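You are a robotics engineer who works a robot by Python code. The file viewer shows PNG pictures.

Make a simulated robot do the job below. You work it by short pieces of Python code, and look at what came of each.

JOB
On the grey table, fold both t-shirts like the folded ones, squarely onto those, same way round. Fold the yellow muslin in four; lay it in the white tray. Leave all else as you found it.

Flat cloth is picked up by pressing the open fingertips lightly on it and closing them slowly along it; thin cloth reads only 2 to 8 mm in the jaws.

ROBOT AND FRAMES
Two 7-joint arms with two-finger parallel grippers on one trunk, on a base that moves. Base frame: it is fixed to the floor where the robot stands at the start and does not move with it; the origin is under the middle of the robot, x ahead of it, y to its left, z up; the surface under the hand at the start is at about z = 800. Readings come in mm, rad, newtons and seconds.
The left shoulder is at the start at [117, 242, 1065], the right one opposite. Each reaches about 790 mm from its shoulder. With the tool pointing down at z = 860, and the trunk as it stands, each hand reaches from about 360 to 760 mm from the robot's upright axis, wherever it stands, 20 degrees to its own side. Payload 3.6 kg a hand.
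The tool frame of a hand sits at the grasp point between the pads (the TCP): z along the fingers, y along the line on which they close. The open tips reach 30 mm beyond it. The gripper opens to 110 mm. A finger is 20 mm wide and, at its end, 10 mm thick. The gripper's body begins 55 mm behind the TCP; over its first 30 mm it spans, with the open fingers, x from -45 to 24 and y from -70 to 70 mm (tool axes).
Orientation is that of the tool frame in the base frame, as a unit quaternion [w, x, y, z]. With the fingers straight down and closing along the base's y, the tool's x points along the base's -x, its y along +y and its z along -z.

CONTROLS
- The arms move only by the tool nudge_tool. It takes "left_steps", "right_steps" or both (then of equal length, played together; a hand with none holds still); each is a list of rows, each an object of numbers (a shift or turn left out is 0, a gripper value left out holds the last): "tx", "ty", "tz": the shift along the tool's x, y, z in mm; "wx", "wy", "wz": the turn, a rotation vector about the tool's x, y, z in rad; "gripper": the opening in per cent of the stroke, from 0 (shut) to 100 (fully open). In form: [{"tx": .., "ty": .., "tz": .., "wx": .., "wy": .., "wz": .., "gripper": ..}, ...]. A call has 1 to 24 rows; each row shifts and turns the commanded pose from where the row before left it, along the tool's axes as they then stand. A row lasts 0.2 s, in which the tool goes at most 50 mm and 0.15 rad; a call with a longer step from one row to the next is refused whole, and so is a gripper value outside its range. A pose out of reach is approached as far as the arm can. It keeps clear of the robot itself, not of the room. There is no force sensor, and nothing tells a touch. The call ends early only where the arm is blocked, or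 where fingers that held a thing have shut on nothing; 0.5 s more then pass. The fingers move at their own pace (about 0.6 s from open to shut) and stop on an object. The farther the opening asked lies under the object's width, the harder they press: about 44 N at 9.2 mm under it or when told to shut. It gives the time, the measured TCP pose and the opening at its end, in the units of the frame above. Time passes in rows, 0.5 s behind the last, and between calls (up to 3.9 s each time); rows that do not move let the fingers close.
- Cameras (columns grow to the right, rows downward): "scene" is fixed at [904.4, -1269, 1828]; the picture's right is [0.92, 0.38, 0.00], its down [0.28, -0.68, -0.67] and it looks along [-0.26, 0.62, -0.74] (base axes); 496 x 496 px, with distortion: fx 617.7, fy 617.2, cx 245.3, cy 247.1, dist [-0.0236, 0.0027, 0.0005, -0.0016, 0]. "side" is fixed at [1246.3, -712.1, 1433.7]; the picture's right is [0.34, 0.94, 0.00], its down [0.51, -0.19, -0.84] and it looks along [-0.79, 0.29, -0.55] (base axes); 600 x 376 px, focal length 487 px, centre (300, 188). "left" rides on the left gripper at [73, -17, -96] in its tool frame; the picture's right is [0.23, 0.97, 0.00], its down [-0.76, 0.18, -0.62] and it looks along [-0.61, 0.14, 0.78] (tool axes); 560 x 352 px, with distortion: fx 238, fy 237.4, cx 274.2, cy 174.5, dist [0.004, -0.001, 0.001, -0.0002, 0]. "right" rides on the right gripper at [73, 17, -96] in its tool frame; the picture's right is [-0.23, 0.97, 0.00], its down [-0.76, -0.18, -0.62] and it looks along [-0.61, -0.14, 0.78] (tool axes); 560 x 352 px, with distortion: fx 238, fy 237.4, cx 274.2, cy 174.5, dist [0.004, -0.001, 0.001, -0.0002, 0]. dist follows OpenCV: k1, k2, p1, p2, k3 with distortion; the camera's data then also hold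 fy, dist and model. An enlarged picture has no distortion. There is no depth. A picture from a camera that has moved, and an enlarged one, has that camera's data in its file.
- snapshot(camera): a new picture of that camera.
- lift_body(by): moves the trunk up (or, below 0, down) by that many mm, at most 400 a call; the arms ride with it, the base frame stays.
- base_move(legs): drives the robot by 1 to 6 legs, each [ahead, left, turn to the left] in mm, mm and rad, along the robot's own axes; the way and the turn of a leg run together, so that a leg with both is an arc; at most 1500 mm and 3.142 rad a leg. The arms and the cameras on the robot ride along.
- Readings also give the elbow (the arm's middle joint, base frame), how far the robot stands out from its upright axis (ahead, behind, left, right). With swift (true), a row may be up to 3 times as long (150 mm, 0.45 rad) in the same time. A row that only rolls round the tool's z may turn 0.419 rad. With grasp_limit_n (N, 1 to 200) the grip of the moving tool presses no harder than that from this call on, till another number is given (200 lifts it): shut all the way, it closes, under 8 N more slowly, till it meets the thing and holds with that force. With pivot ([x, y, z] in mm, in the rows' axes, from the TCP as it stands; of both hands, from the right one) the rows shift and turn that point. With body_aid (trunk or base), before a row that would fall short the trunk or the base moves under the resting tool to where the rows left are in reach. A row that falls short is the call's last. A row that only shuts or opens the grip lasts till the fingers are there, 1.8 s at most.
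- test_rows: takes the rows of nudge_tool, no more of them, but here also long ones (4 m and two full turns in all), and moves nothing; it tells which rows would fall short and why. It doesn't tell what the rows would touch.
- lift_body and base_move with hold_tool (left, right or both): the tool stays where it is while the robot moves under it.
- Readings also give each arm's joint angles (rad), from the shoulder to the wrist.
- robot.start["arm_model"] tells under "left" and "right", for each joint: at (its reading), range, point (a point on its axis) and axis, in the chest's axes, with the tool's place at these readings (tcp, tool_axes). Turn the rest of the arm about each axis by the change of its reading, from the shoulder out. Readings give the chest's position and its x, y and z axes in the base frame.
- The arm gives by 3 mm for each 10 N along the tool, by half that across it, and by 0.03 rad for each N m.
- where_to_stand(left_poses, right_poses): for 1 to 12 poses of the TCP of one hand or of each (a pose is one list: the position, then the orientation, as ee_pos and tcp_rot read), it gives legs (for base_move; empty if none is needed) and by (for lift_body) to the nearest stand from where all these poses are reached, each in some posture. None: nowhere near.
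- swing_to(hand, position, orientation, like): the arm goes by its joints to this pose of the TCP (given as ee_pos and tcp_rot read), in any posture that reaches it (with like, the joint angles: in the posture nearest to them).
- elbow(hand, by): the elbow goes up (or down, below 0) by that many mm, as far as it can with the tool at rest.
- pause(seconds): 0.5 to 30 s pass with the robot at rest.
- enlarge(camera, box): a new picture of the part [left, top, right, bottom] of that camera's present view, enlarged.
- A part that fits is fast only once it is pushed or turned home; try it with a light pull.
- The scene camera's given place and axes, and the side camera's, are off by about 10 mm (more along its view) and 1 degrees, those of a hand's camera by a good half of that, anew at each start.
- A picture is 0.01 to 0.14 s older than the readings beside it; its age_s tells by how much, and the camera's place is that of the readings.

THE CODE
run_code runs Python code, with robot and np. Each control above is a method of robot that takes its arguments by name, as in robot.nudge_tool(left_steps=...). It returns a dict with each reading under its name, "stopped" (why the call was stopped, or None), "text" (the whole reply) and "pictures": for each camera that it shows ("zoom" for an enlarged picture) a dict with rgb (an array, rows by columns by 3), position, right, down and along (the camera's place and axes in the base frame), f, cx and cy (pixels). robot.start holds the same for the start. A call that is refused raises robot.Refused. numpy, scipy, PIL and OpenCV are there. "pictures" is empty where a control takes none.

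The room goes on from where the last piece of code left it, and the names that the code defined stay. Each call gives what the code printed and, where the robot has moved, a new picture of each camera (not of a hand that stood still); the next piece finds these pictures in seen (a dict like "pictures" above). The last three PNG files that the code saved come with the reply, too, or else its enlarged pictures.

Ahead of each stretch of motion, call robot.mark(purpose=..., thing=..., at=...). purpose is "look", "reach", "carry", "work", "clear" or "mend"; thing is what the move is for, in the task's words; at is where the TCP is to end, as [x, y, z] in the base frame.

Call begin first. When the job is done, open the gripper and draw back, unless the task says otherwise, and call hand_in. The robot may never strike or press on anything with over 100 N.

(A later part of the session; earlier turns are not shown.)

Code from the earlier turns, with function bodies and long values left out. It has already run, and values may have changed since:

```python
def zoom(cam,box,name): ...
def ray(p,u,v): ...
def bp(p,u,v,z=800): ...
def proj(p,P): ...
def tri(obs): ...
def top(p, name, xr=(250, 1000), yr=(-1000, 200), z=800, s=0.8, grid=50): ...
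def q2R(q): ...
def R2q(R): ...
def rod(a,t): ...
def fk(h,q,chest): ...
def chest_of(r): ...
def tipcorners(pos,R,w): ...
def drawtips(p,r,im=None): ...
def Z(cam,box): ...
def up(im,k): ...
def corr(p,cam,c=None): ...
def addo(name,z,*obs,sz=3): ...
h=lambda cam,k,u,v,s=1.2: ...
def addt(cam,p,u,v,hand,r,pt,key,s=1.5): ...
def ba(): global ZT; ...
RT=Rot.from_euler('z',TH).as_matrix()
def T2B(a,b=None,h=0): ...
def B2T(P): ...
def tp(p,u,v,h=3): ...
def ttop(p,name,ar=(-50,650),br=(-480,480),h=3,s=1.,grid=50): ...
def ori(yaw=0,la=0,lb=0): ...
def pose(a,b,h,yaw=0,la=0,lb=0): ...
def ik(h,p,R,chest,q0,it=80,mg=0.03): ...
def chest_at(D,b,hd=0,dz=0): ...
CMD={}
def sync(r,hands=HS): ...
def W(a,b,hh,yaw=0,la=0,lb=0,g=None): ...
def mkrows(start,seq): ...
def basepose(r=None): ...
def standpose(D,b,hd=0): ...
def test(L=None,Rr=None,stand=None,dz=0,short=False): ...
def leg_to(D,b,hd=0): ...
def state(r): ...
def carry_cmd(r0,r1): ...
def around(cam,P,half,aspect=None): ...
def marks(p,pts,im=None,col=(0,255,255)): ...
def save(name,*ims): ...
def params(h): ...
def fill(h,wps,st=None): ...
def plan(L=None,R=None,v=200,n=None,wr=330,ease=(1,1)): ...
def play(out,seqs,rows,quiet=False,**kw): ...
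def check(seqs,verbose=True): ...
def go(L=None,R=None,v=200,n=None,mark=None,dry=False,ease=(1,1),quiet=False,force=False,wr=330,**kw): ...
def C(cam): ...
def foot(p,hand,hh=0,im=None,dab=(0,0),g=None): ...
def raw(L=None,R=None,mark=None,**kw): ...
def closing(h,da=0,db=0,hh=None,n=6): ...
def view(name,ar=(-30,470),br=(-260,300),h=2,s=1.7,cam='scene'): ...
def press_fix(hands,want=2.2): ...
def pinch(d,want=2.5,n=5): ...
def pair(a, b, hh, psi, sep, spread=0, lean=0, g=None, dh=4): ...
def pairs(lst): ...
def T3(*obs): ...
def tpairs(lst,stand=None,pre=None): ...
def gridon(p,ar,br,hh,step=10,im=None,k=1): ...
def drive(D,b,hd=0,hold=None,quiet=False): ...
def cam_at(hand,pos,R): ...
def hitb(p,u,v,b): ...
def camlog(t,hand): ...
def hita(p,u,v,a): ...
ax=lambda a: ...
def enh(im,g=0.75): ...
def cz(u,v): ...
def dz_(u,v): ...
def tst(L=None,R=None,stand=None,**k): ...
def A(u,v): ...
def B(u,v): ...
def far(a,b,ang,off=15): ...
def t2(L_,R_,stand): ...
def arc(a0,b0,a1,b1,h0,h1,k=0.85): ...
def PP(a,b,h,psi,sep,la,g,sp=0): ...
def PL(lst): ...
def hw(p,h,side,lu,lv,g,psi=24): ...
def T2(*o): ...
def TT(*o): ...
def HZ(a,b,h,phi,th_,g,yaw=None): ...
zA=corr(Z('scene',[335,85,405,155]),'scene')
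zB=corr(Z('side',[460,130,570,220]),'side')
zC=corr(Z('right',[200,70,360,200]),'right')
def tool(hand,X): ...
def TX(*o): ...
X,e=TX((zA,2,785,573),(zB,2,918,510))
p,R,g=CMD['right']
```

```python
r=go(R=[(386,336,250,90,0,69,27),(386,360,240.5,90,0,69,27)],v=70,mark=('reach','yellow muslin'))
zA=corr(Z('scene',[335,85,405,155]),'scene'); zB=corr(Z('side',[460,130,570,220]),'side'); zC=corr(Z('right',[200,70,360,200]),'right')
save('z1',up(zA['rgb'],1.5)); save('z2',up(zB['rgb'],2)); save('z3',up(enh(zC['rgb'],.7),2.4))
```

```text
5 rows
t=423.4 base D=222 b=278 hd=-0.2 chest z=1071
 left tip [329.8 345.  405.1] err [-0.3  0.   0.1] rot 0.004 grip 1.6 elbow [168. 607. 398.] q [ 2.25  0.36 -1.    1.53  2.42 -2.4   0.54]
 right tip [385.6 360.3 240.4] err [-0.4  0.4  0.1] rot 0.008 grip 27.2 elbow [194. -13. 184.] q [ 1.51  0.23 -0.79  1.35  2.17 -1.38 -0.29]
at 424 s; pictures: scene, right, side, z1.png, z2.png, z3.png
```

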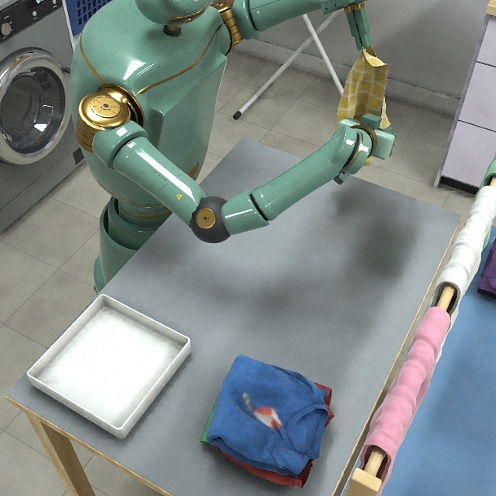

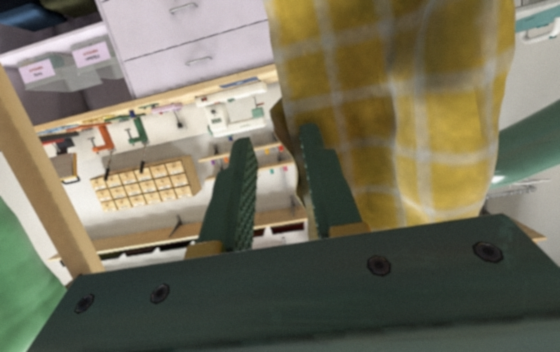

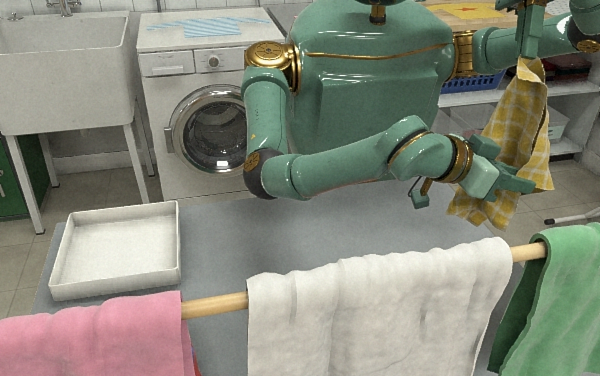

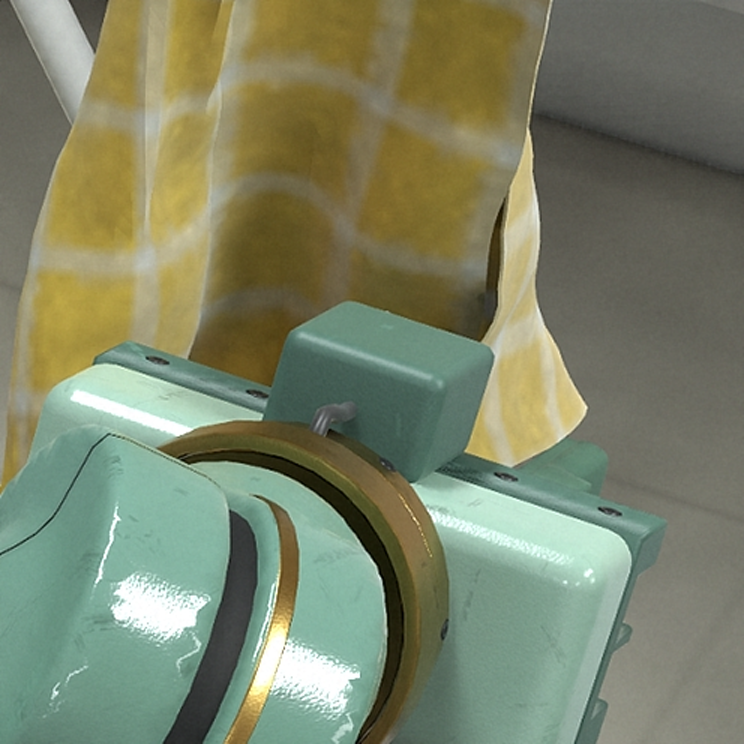

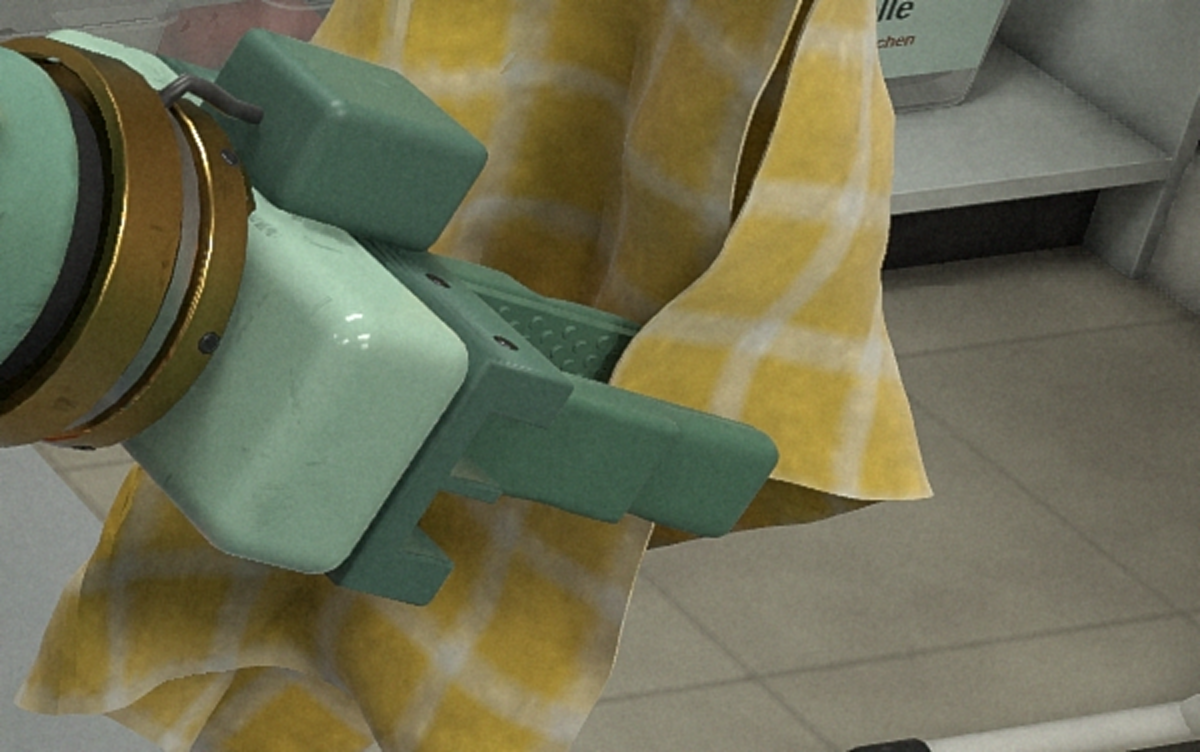

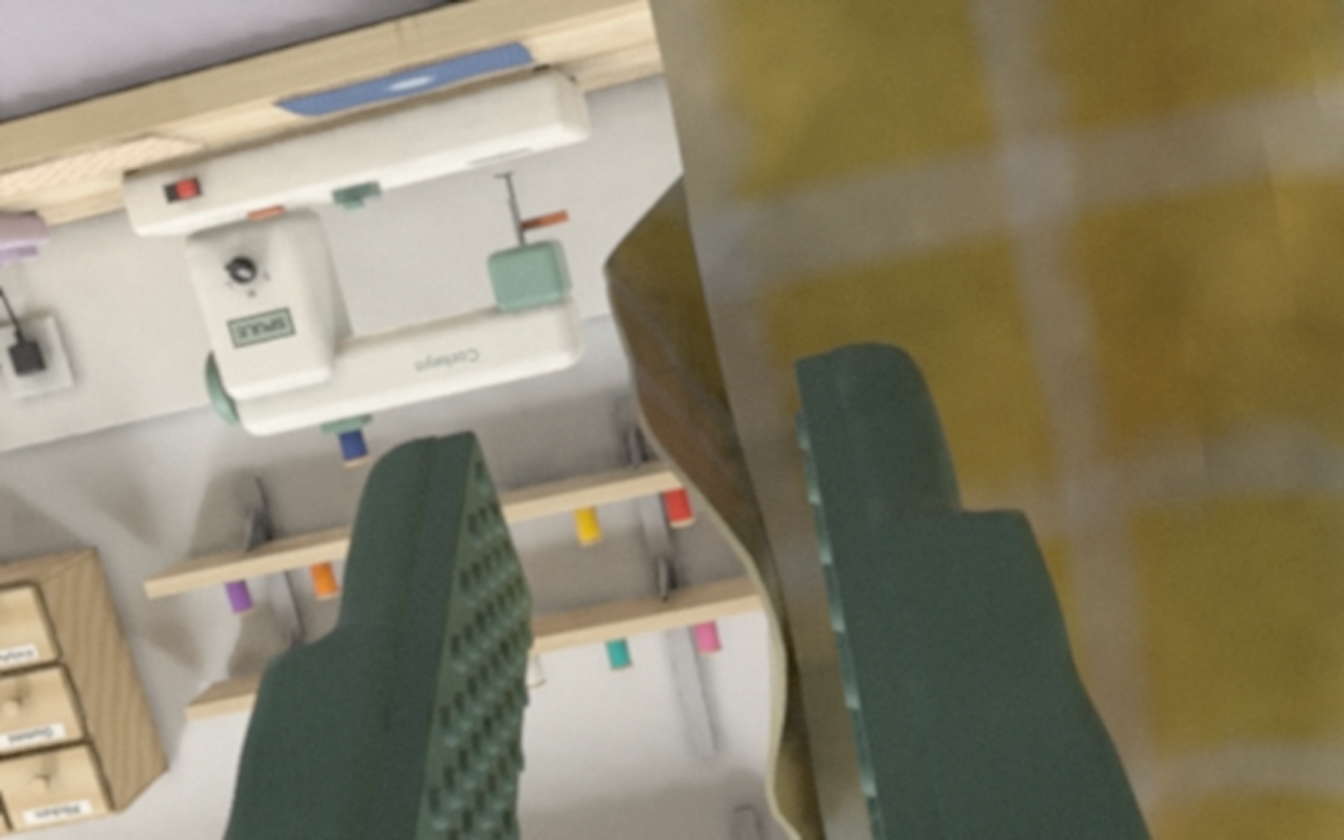

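```python
r=raw(R=[(385,362,239.8,90,0,69,18),(384,363,239.5,90,0,69,9),(384,363,239.5,90,0,69,0),(384,363,239.5,90,0,69,0)],mark=('reach','yellow muslin'))
zB=corr(Z('side',[460,130,570,220]),'side'); zC=corr(Z('right',[200,70,360,200]),'right')
save('z2',up(zB['rgb'],1.5)); save('z3',up(enh(zC['rgb'],.7),1.8))
```

```text
4 rows
t=429.5 base D=222 b=279 hd=-0.2 chest z=1071
 left tip [329.8 345.  405. ] err [-0.3  0.  -0. ] rot 0.004 grip 1.6 elbow [168. 607. 398.] q [ 2.25  0.36 -1.    1.53  2.42 -2.4   0.54]
 right tip [383.3 362.9 238.7] err [-0.8  0.  -0.6] rot 0.010 grip 1.6 elbow [193. -13. 182.] q [ 1.5   0.23 -0.8   1.36  2.16 -1.37 -0.28]
at 430 s; pictures: scene, right, side, z2.png, z3.png
```

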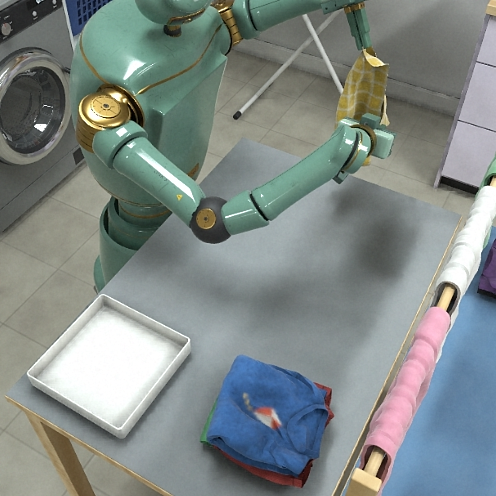

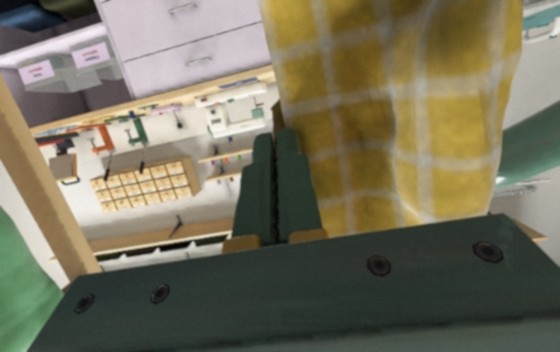

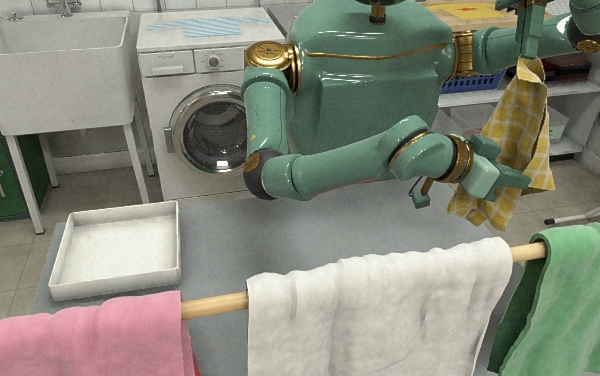

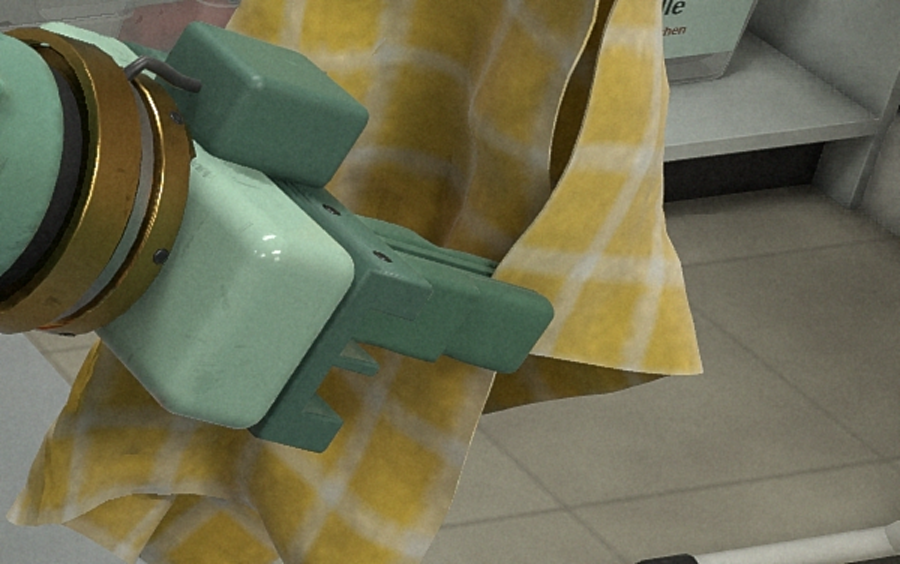

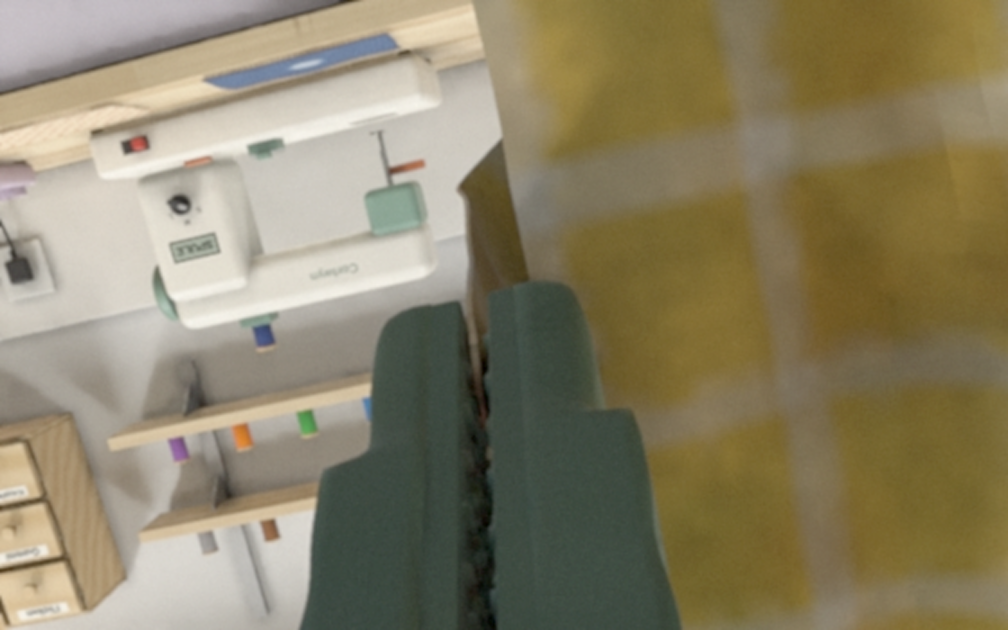

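```python
LY=[(330,345,405,-125,28,-10,0),(325,345,395,-170,25,-6,0),(305,335,370,-220,22,-3,0),(280,320,335,-260,20,0,0)]
RY=[(415,325,262,90,0,62,0),(405,260,275,92,5,48,0),(350,188,305,95,14,28,0),(295,150,340,96,20,8,0)]
print(go(L=LY,R=RY,v=170,dry=True))
def PM(a,b,h,psi,sep,la,g,sp=0):
    l,r_=PP(a,b,h,psi,sep,la,g,sp); l=list(l); l[3]-=180; return tuple(l),r_
for psi in (0,5,15):
  for (a,h,la) in ((200,270,15),(330,200,15),(440,110,15),(500,20,20),(350,110,25),(260,10,35),(260,10,45)):
    l,r_=PM(a,230,h,psi,240,la,0)
    print(psi,a,h,la,t2(LY+[l],RY+[r_],None)[:140])
```

```text
test: 31 rows; every row is in reach
True
0 200 270 15 every row is in reach
0 330 200 15 every row is in reach
0 440 110 15 every row is in reach
0 500 20 20 left hand would fall short: row 5 (row 5: joint 7 at its end (1 is at the shoulder); short by 85.0 mm and 0.035 rad; the last pose is in rea
0 350 110 25 every row is in reach
0 260 10 35 every row is in reach
0 260 10 45 right hand would fall short: row 5 (row 5: joint 4 at its end (1 is at the shoulder); short by 69.0 mm and 0.105 rad; the last pose is in re
5 200 270 15 every row is in reach
5 330 200 15 every row is in reach
5 440 110 15 every row is in reach
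5 500 20 20 left hand would fall short: row 5 (row 5: joint 7 at its end (1 is at the shoulder); short by 55.0 mm and 0.017 rad; the last pose is in rea
5 350 110 25 every row is in reach
5 260 10 35 every row is in reach
5 260 10 45 every row is in reach
15 200 270 15 every row is in reach
15 330 200 15 every row is in reach
15 440 110 15 every row is in reach
15 500 20 20 every row is in reach
15 350 110 25 every row is in reach
15 260 10 35 every row is in reach
15 260 10 45 every row is in reach
at 430 s; pictures: scene, side
```

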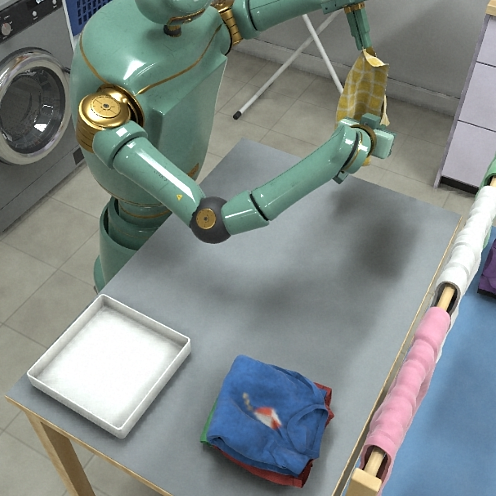

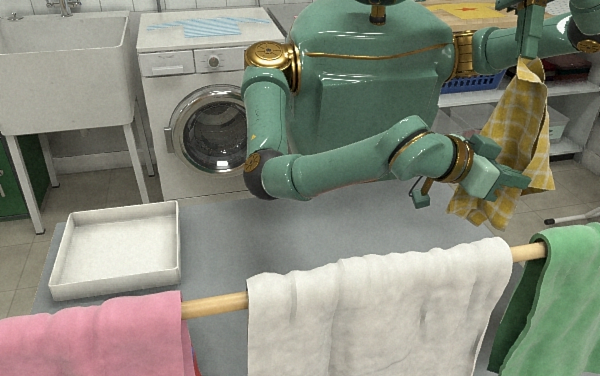

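```python
LY[-1]=(278,320,335,-262,15,1,0); RY[-1]=(302,151,340,98,15,8,0)
r=go(L=LY,R=RY,v=190,mark=('work','yellow muslin'))
r=robot.pause(seconds=1.0)
zB=corr(Z('side',[340,40,560,260]),'side'); save('z1',up(zB['rgb'],2.6))
zA=corr(Z('scene',[270,50,400,230]),'scene'); save('z2',up(zA['rgb'],2))
```

```text
29 rows
t=436.3 base D=222 b=278 hd=-0.2 chest z=1072
 left tip [278.3 319.6 334.8] err [ 0.3 -0.4 -0.2] rot 0.002 grip 1.6 elbow [154. 575. 438.] q [ 2.41  0.26 -1.37  1.52  2.76 -2.39 -2.34]
 right tip [301.5 151.  339.7] err [-0.5  0.  -0.3] rot 0.002 grip 1.6 elbow [ 137. -105.  404.] q [ 2.33  0.56 -1.29  1.62  2.7  -2.31  0.3 ]
at 438 s; pictures: scene, right, left, side, z1.png, z2.png
```

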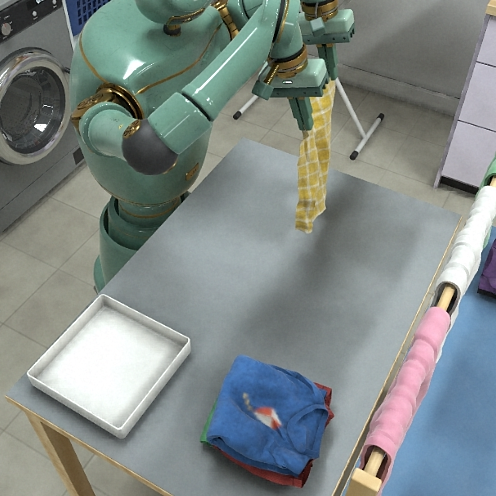

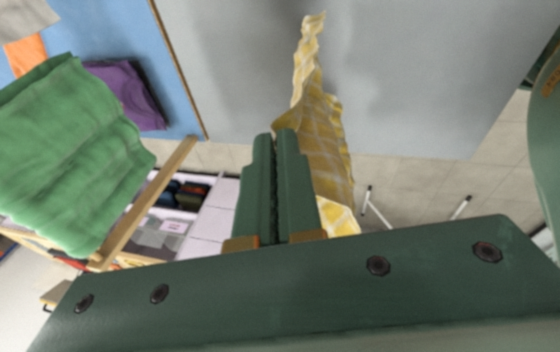

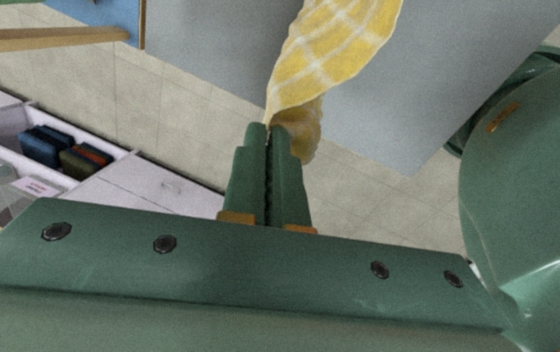

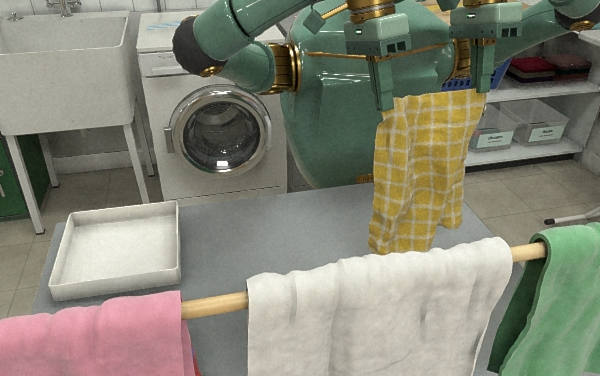

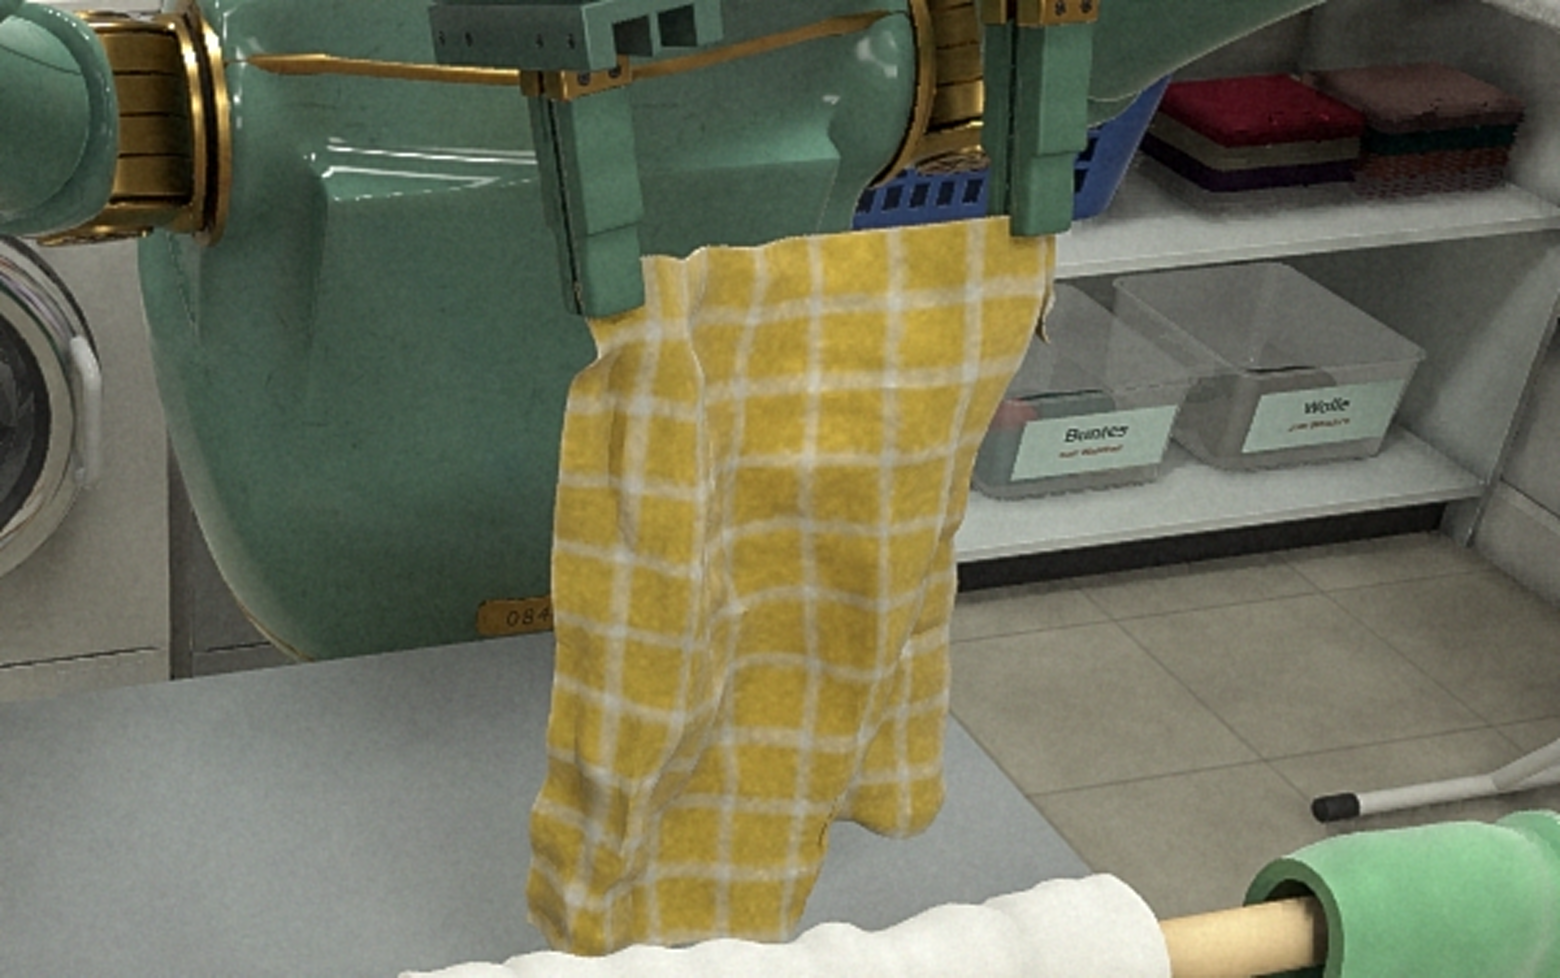

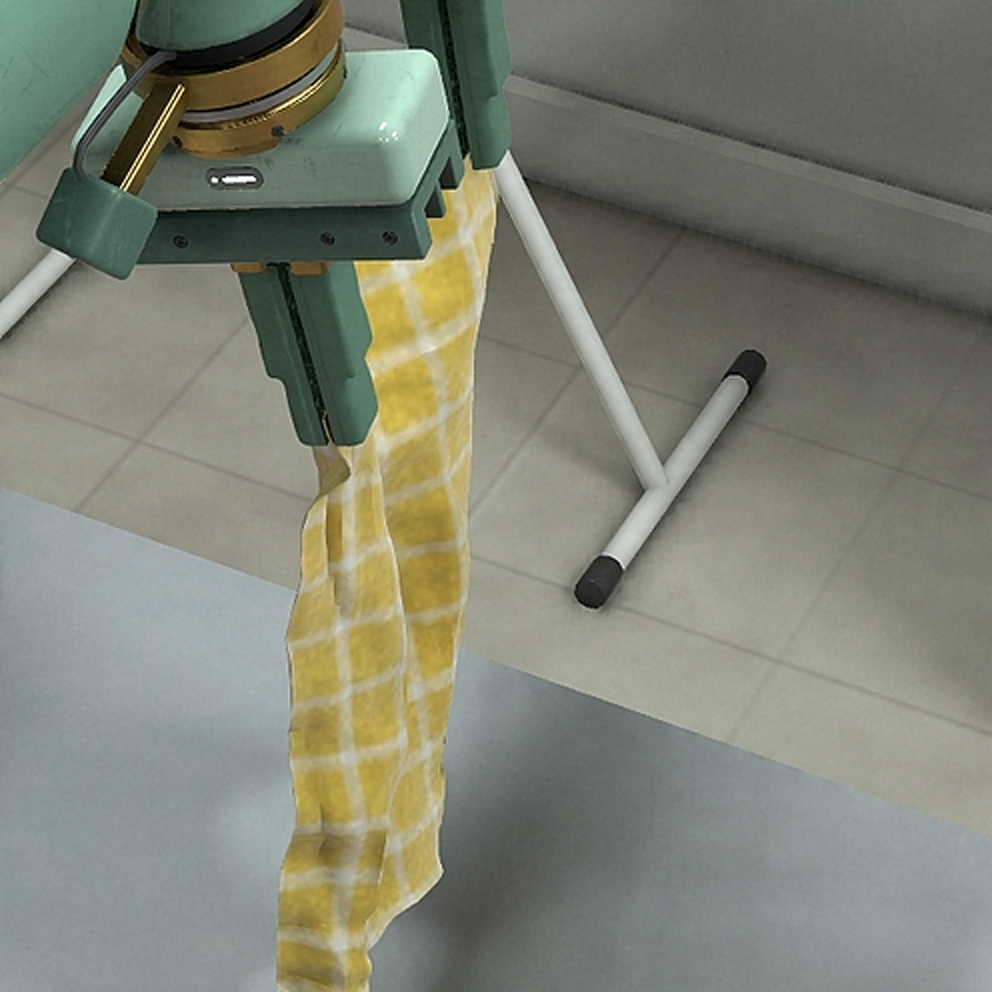

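```python
ux,uy=-np.sin(np.radians(8)),np.cos(np.radians(8))
def SL(d,h=335): return (278+ux*d,320+uy*d,h,-262,15,1,0)
r=raw(L=[SL(3),SL(7),SL(11),SL(15),SL(19),SL(22),SL(25),SL(28)],mark=('work','yellow muslin'),grasp_limit_n=2)
zB=corr(Z('side',[370,65,510,145]),'side'); save('z1',up(zB['rgb'],2.6))
zl=corr(Z('left',[200,60,360,190]),'left'); save('z2',up(enh(zl['rgb'],.8),2))
```

```text
8 rows
t=439.6 base D=222 b=278 hd=-0.2 chest z=1072
 left tip [272.9 347.6 335.1] err [-1.2 -0.1  0.1] rot 0.001 grip 1.6 elbow [148. 602. 436.] q [ 2.42  0.35 -1.37  1.6   2.79 -2.4  -2.34]
 right tip [301.4 151.2 339.9] err [-0.6  0.2 -0.1] rot 0.002 grip 1.6 elbow [ 137. -105.  404.] q [ 2.33  0.56 -1.29  1.62  2.7  -2.31  0.3 ]
at 441 s; pictures: scene, left, side, z1.png, z2.png
```

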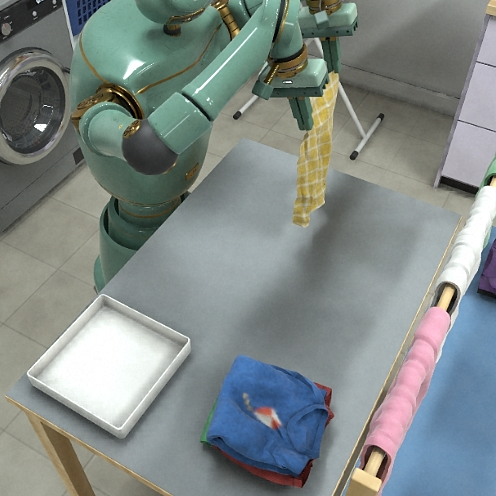

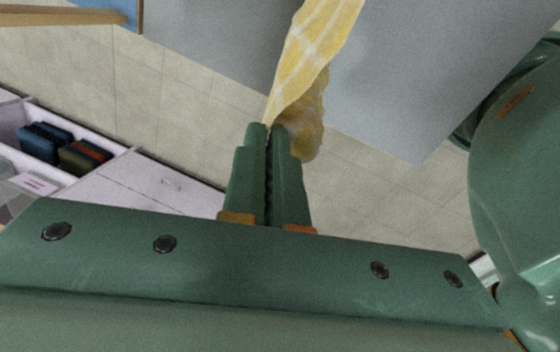

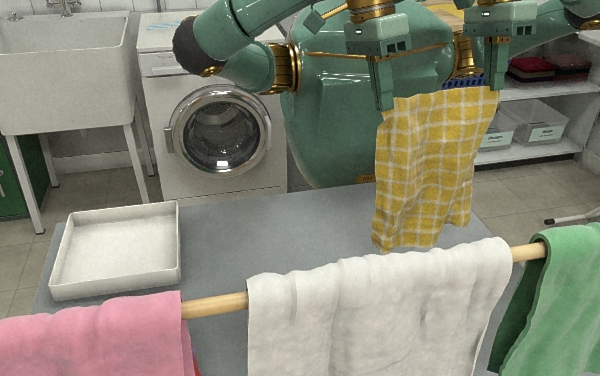

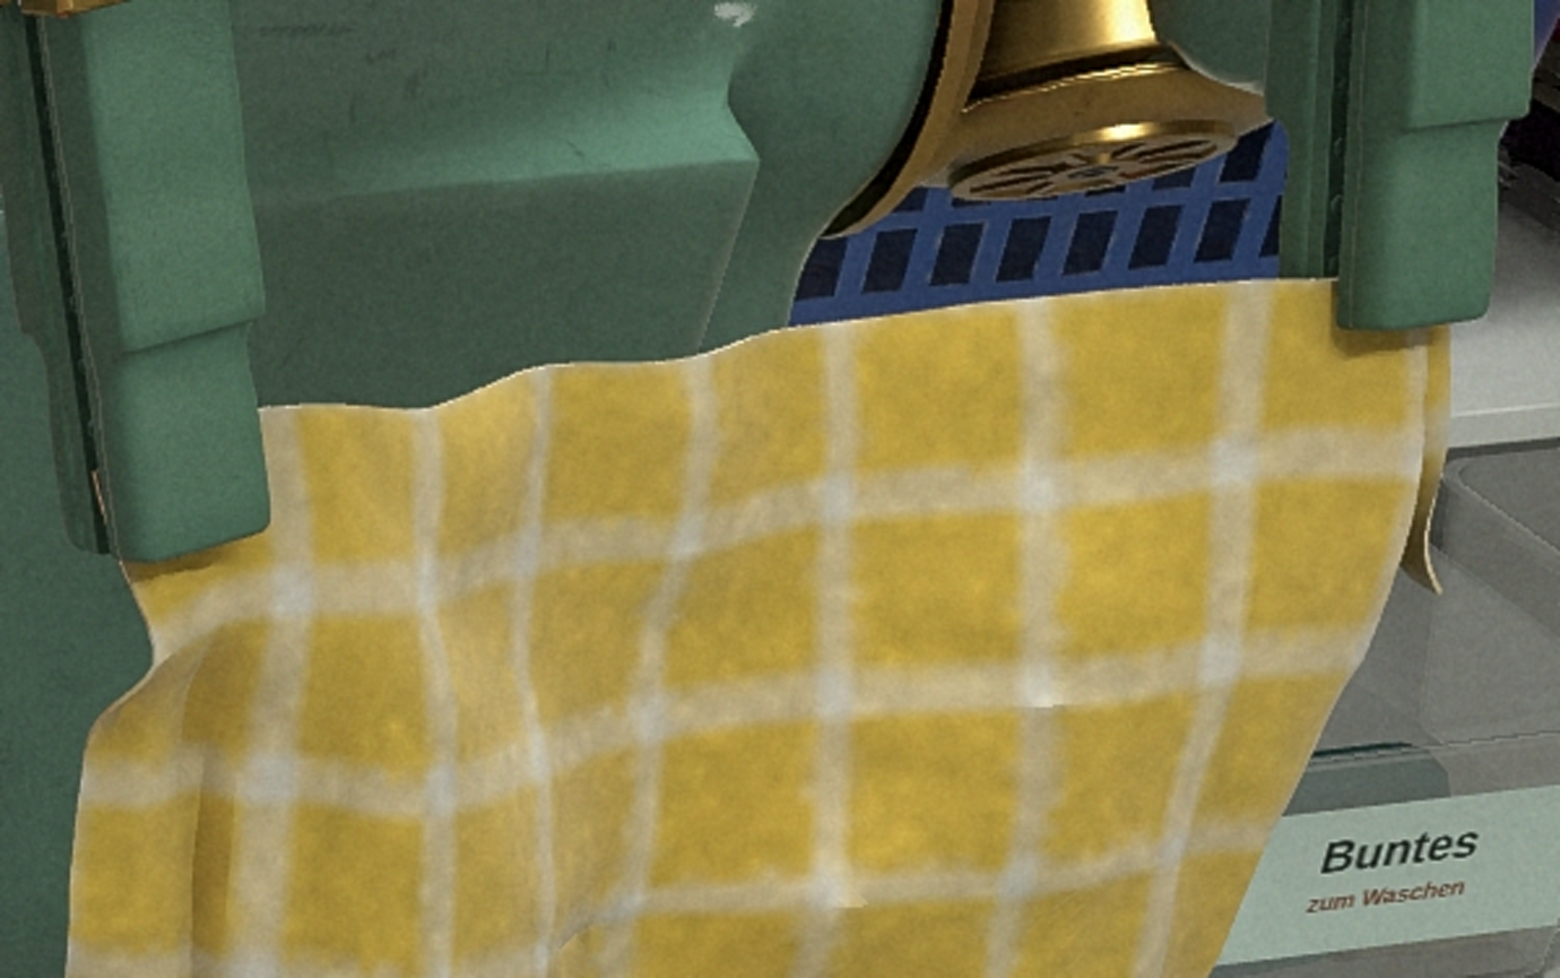

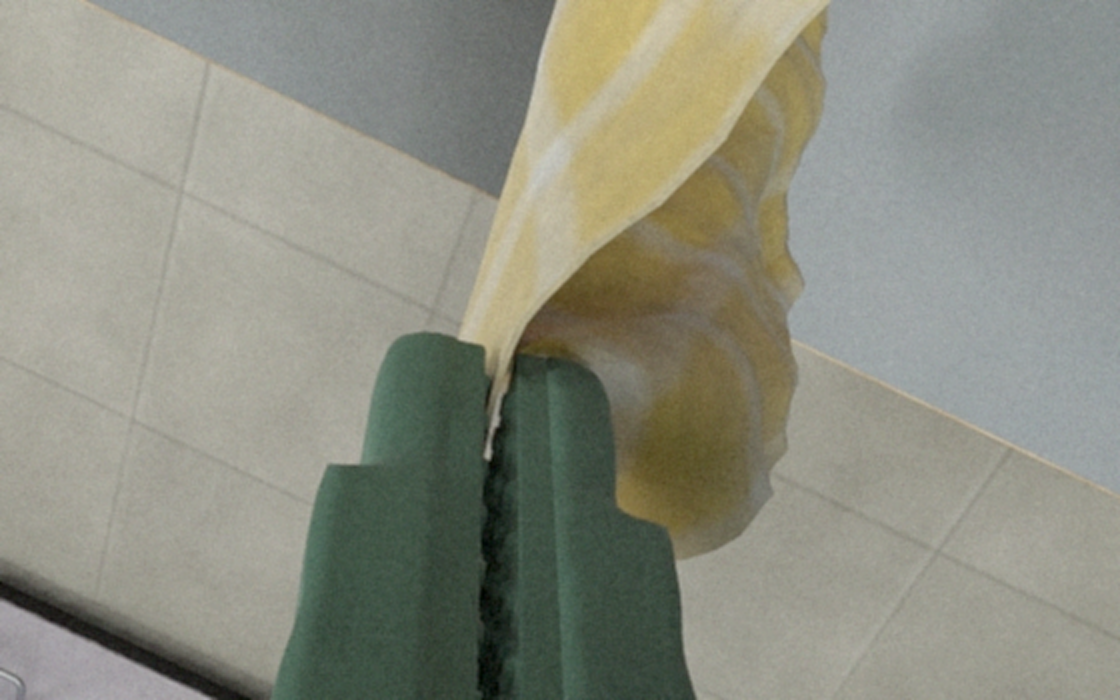

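```python
r=raw(L=[SL(d) for d in (32,36,40,43,46,49,52,55,57)],mark=('work','yellow muslin'))
zB=corr(Z('side',[370,60,530,145]),'side'); save('z1',up(zB['rgb'],2.6))
zl=corr(Z('left',[200,60,360,190]),'left'); save('z2',up(enh(zl['rgb'],.8),2))
```

```text
9 rows
t=442.7 base D=222 b=279 hd=-0.2 chest z=1070
 left tip [269.2 373.4 335.2] err [-0.9 -2.8  0.2] rot 0.010 grip 1.6 elbow [136. 629. 438.] q [ 2.46  0.44 -1.41  1.66  2.8  -2.35 -2.41]
 right tip [300.2 154.2 339.6] err [-1.7  3.  -0.4] rot 0.009 grip 1.6 elbow [ 138. -104.  403.] q [ 2.33  0.56 -1.29  1.62  2.71 -2.3   0.3 ]
at 443 s; pictures: scene, right, left, side, z1.png, z2.png
```

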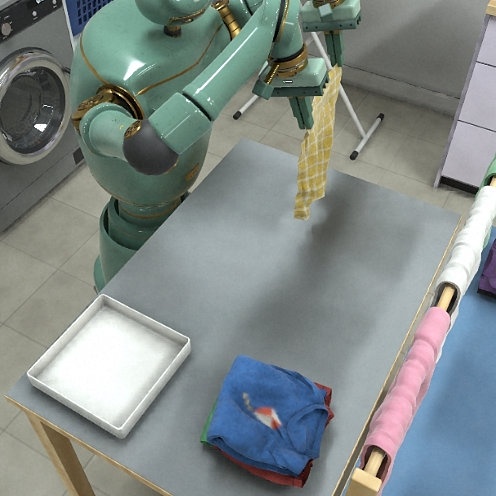

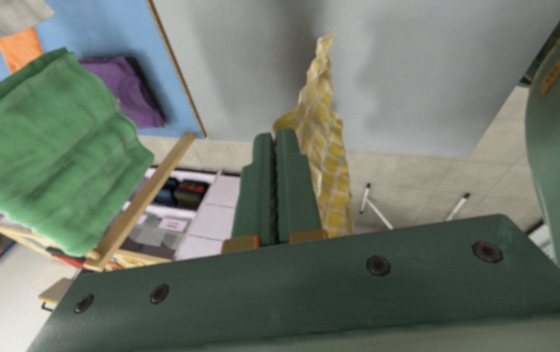

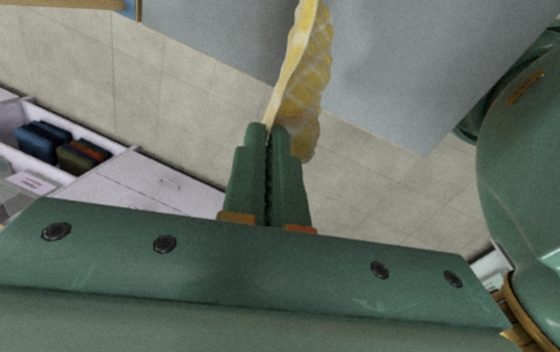

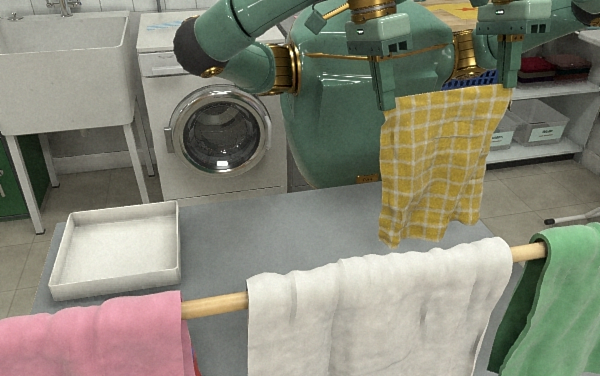

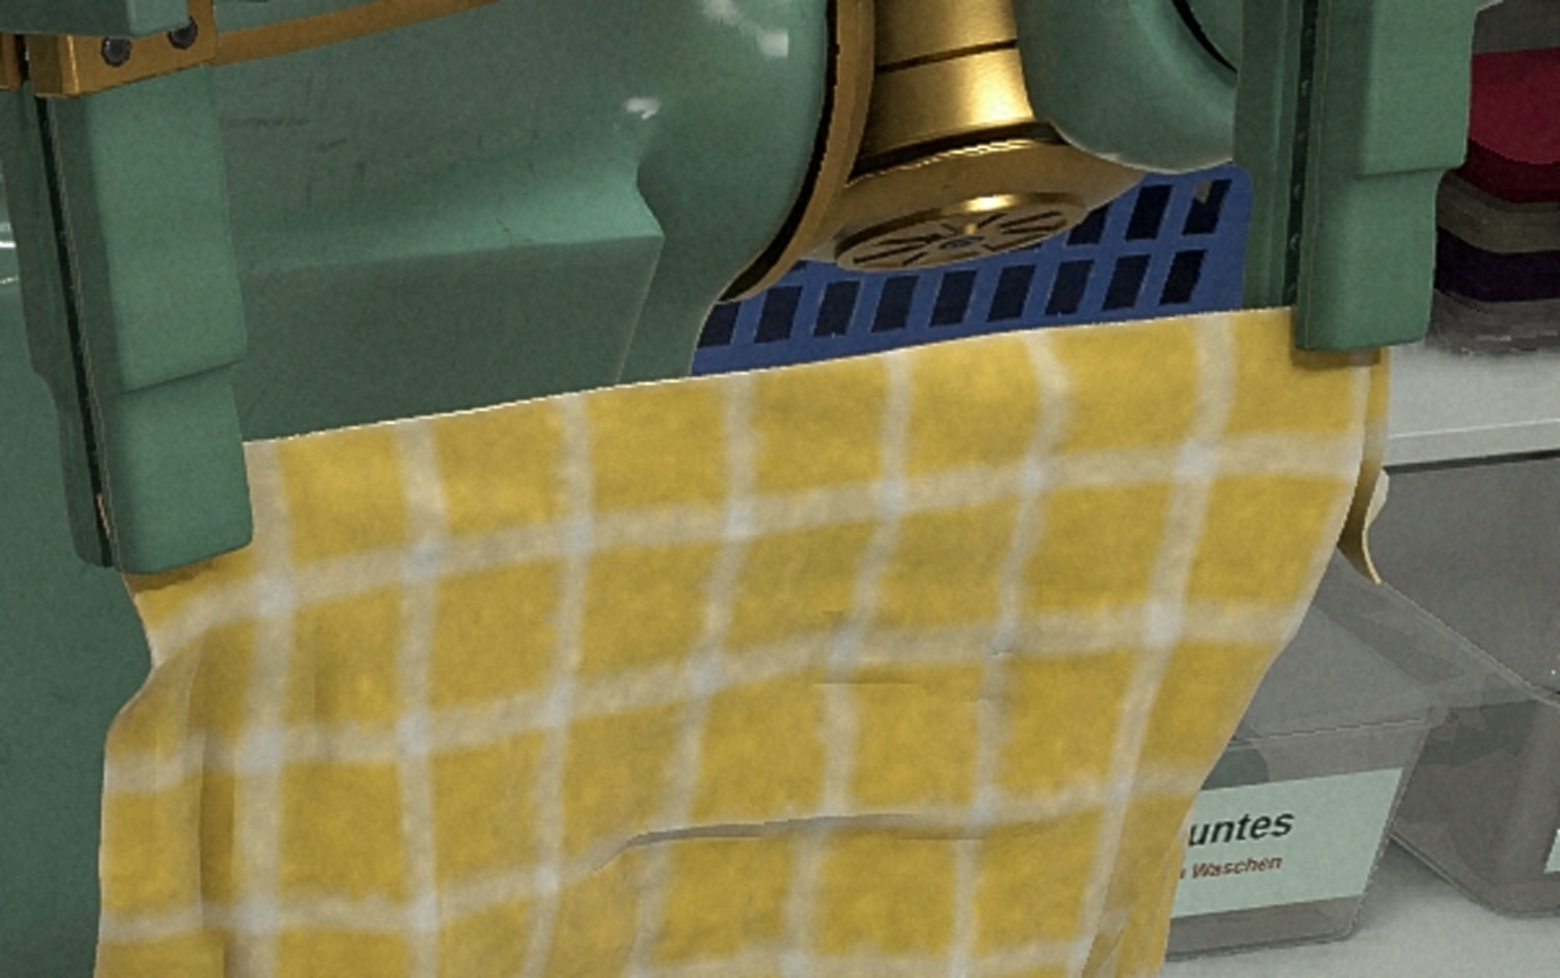

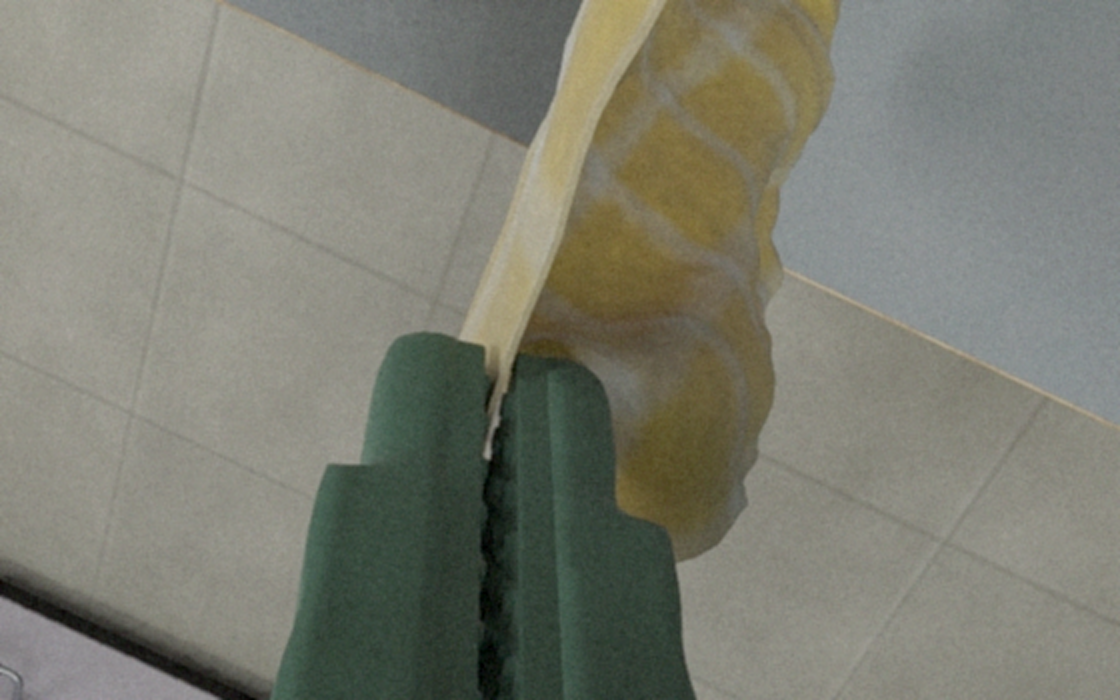

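```python
LX=[(274,362,334,-262,15,0,0),(280,352,322,-260,14,-12,0),(290,325,285,-255,14,-34,0),(298,290,250,-250,16,-52,0)]
RX=[(302,154,342,98,16,7,0),(302,162,372,98,22,0,0),(302,172,402,98,28,-10,0),(302,180,415,98,30,-18,0)]
print([round(float(np.linalg.norm(np.array(l[:3])-np.array(r_[:3])))) for l,r_ in zip(LX,RX)])
print(go(L=LX,R=RX,v=150,dry=True))
for tip in ((330,230,135),(270,230,135)):
  for phi in (-30,-45,-60,-75,-90):
    print(tip,phi,[t2(LX+[HZ(*tip,phi,t_,30,yaw=phi-180)],RX+RX[-1:],None)[:70][-35:] for t_ in (60,75,90)])
```

```text
[210, 198, 193, 198]
test: 13 rows; every row is in reach
True
(330, 230, 135) -30 ['every row is in reach', 'every row is in reach', 'every row is in reach']
(330, 230, 135) -45 ['every row is in reach', 'every row is in reach', 'every row is in reach']
(330, 230, 135) -60 ['every row is in reach', 'every row is in reach', 'every row is in reach']
(330, 230, 135) -75 ['every row is in reach', 'row 5: joint 7 at its end (1 is at ', 'row 5: joint 7 at its end (1 is at ']
(330, 230, 135) -90 ['every row is in reach', 'row 5: joint 2, 7 at its end (1 is ', 'row 5: the arm would meet the robot']
(270, 230, 135) -30 ['every row is in reach', 'every row is in reach', 'every row is in reach']
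(270, 230, 135) -45 ['every row is in reach', 'every row is in reach', 'every row is in reach']
(270, 230, 135) -60 ['every row is in reach', 'every row is in reach', 'every row is in reach']
(270, 230, 135) -75 ['every row is in reach', 'every row is in reach', 'every row is in reach']
(270, 230, 135) -90 ['every row is in reach', 'row 5: the arm would meet the robot', 'row 5: the arm would meet the robot']
at 443 s; pictures: scene, side
```

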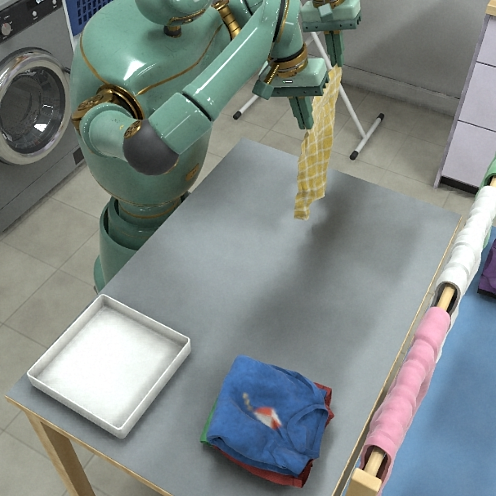

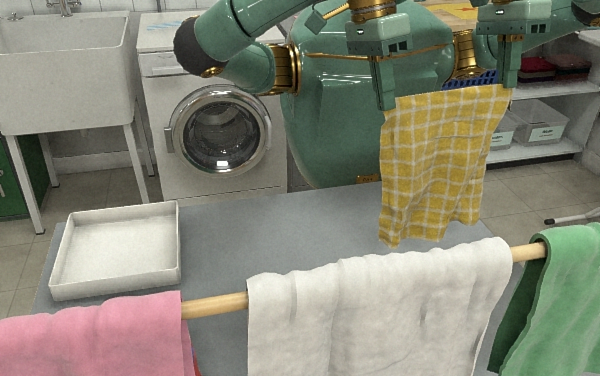

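```python
r=go(L=LX,R=RX,v=150,mark=('work','yellow muslin','right'),grasp_limit_n=200,quiet=True)
r=go(L=[(298,290,249,-250,16,-52,24),(285,315,235,-245,25,-54,32),(262,335,205,-238,36,-54,32)],v=130,mark=('clear','yellow muslin'))
r=robot.pause(seconds=1.5)
zB=corr(Z('side',[340,20,560,260]),'side'); save('z1',up(zB['rgb'],2.6))
zA=corr(Z('scene',[270,60,380,240]),'scene'); save('z2',up(zA['rgb'],2))
```

```text
8 rows
t=447.9 base D=222 b=278 hd=-0.2 chest z=1071
 left tip [261.4 335.  206. ] err [-0.7 -0.   1.1] rot 0.003 grip 31.2 elbow [ 89. 747. 162.] q [ 1.24  0.87 -0.74  2.46  1.44 -1.22 -2.37]
 right tip [301.  180.  415.9] err [-0.9 -0.1  0.9] rot 0.004 grip 1.6 elbow [ 97. -11. 502.] q [ 2.71  0.25 -1.61  1.44  2.75 -2.5   0.36]
at 450 s; pictures: scene, right, left, side, z1.png, z2.png
```

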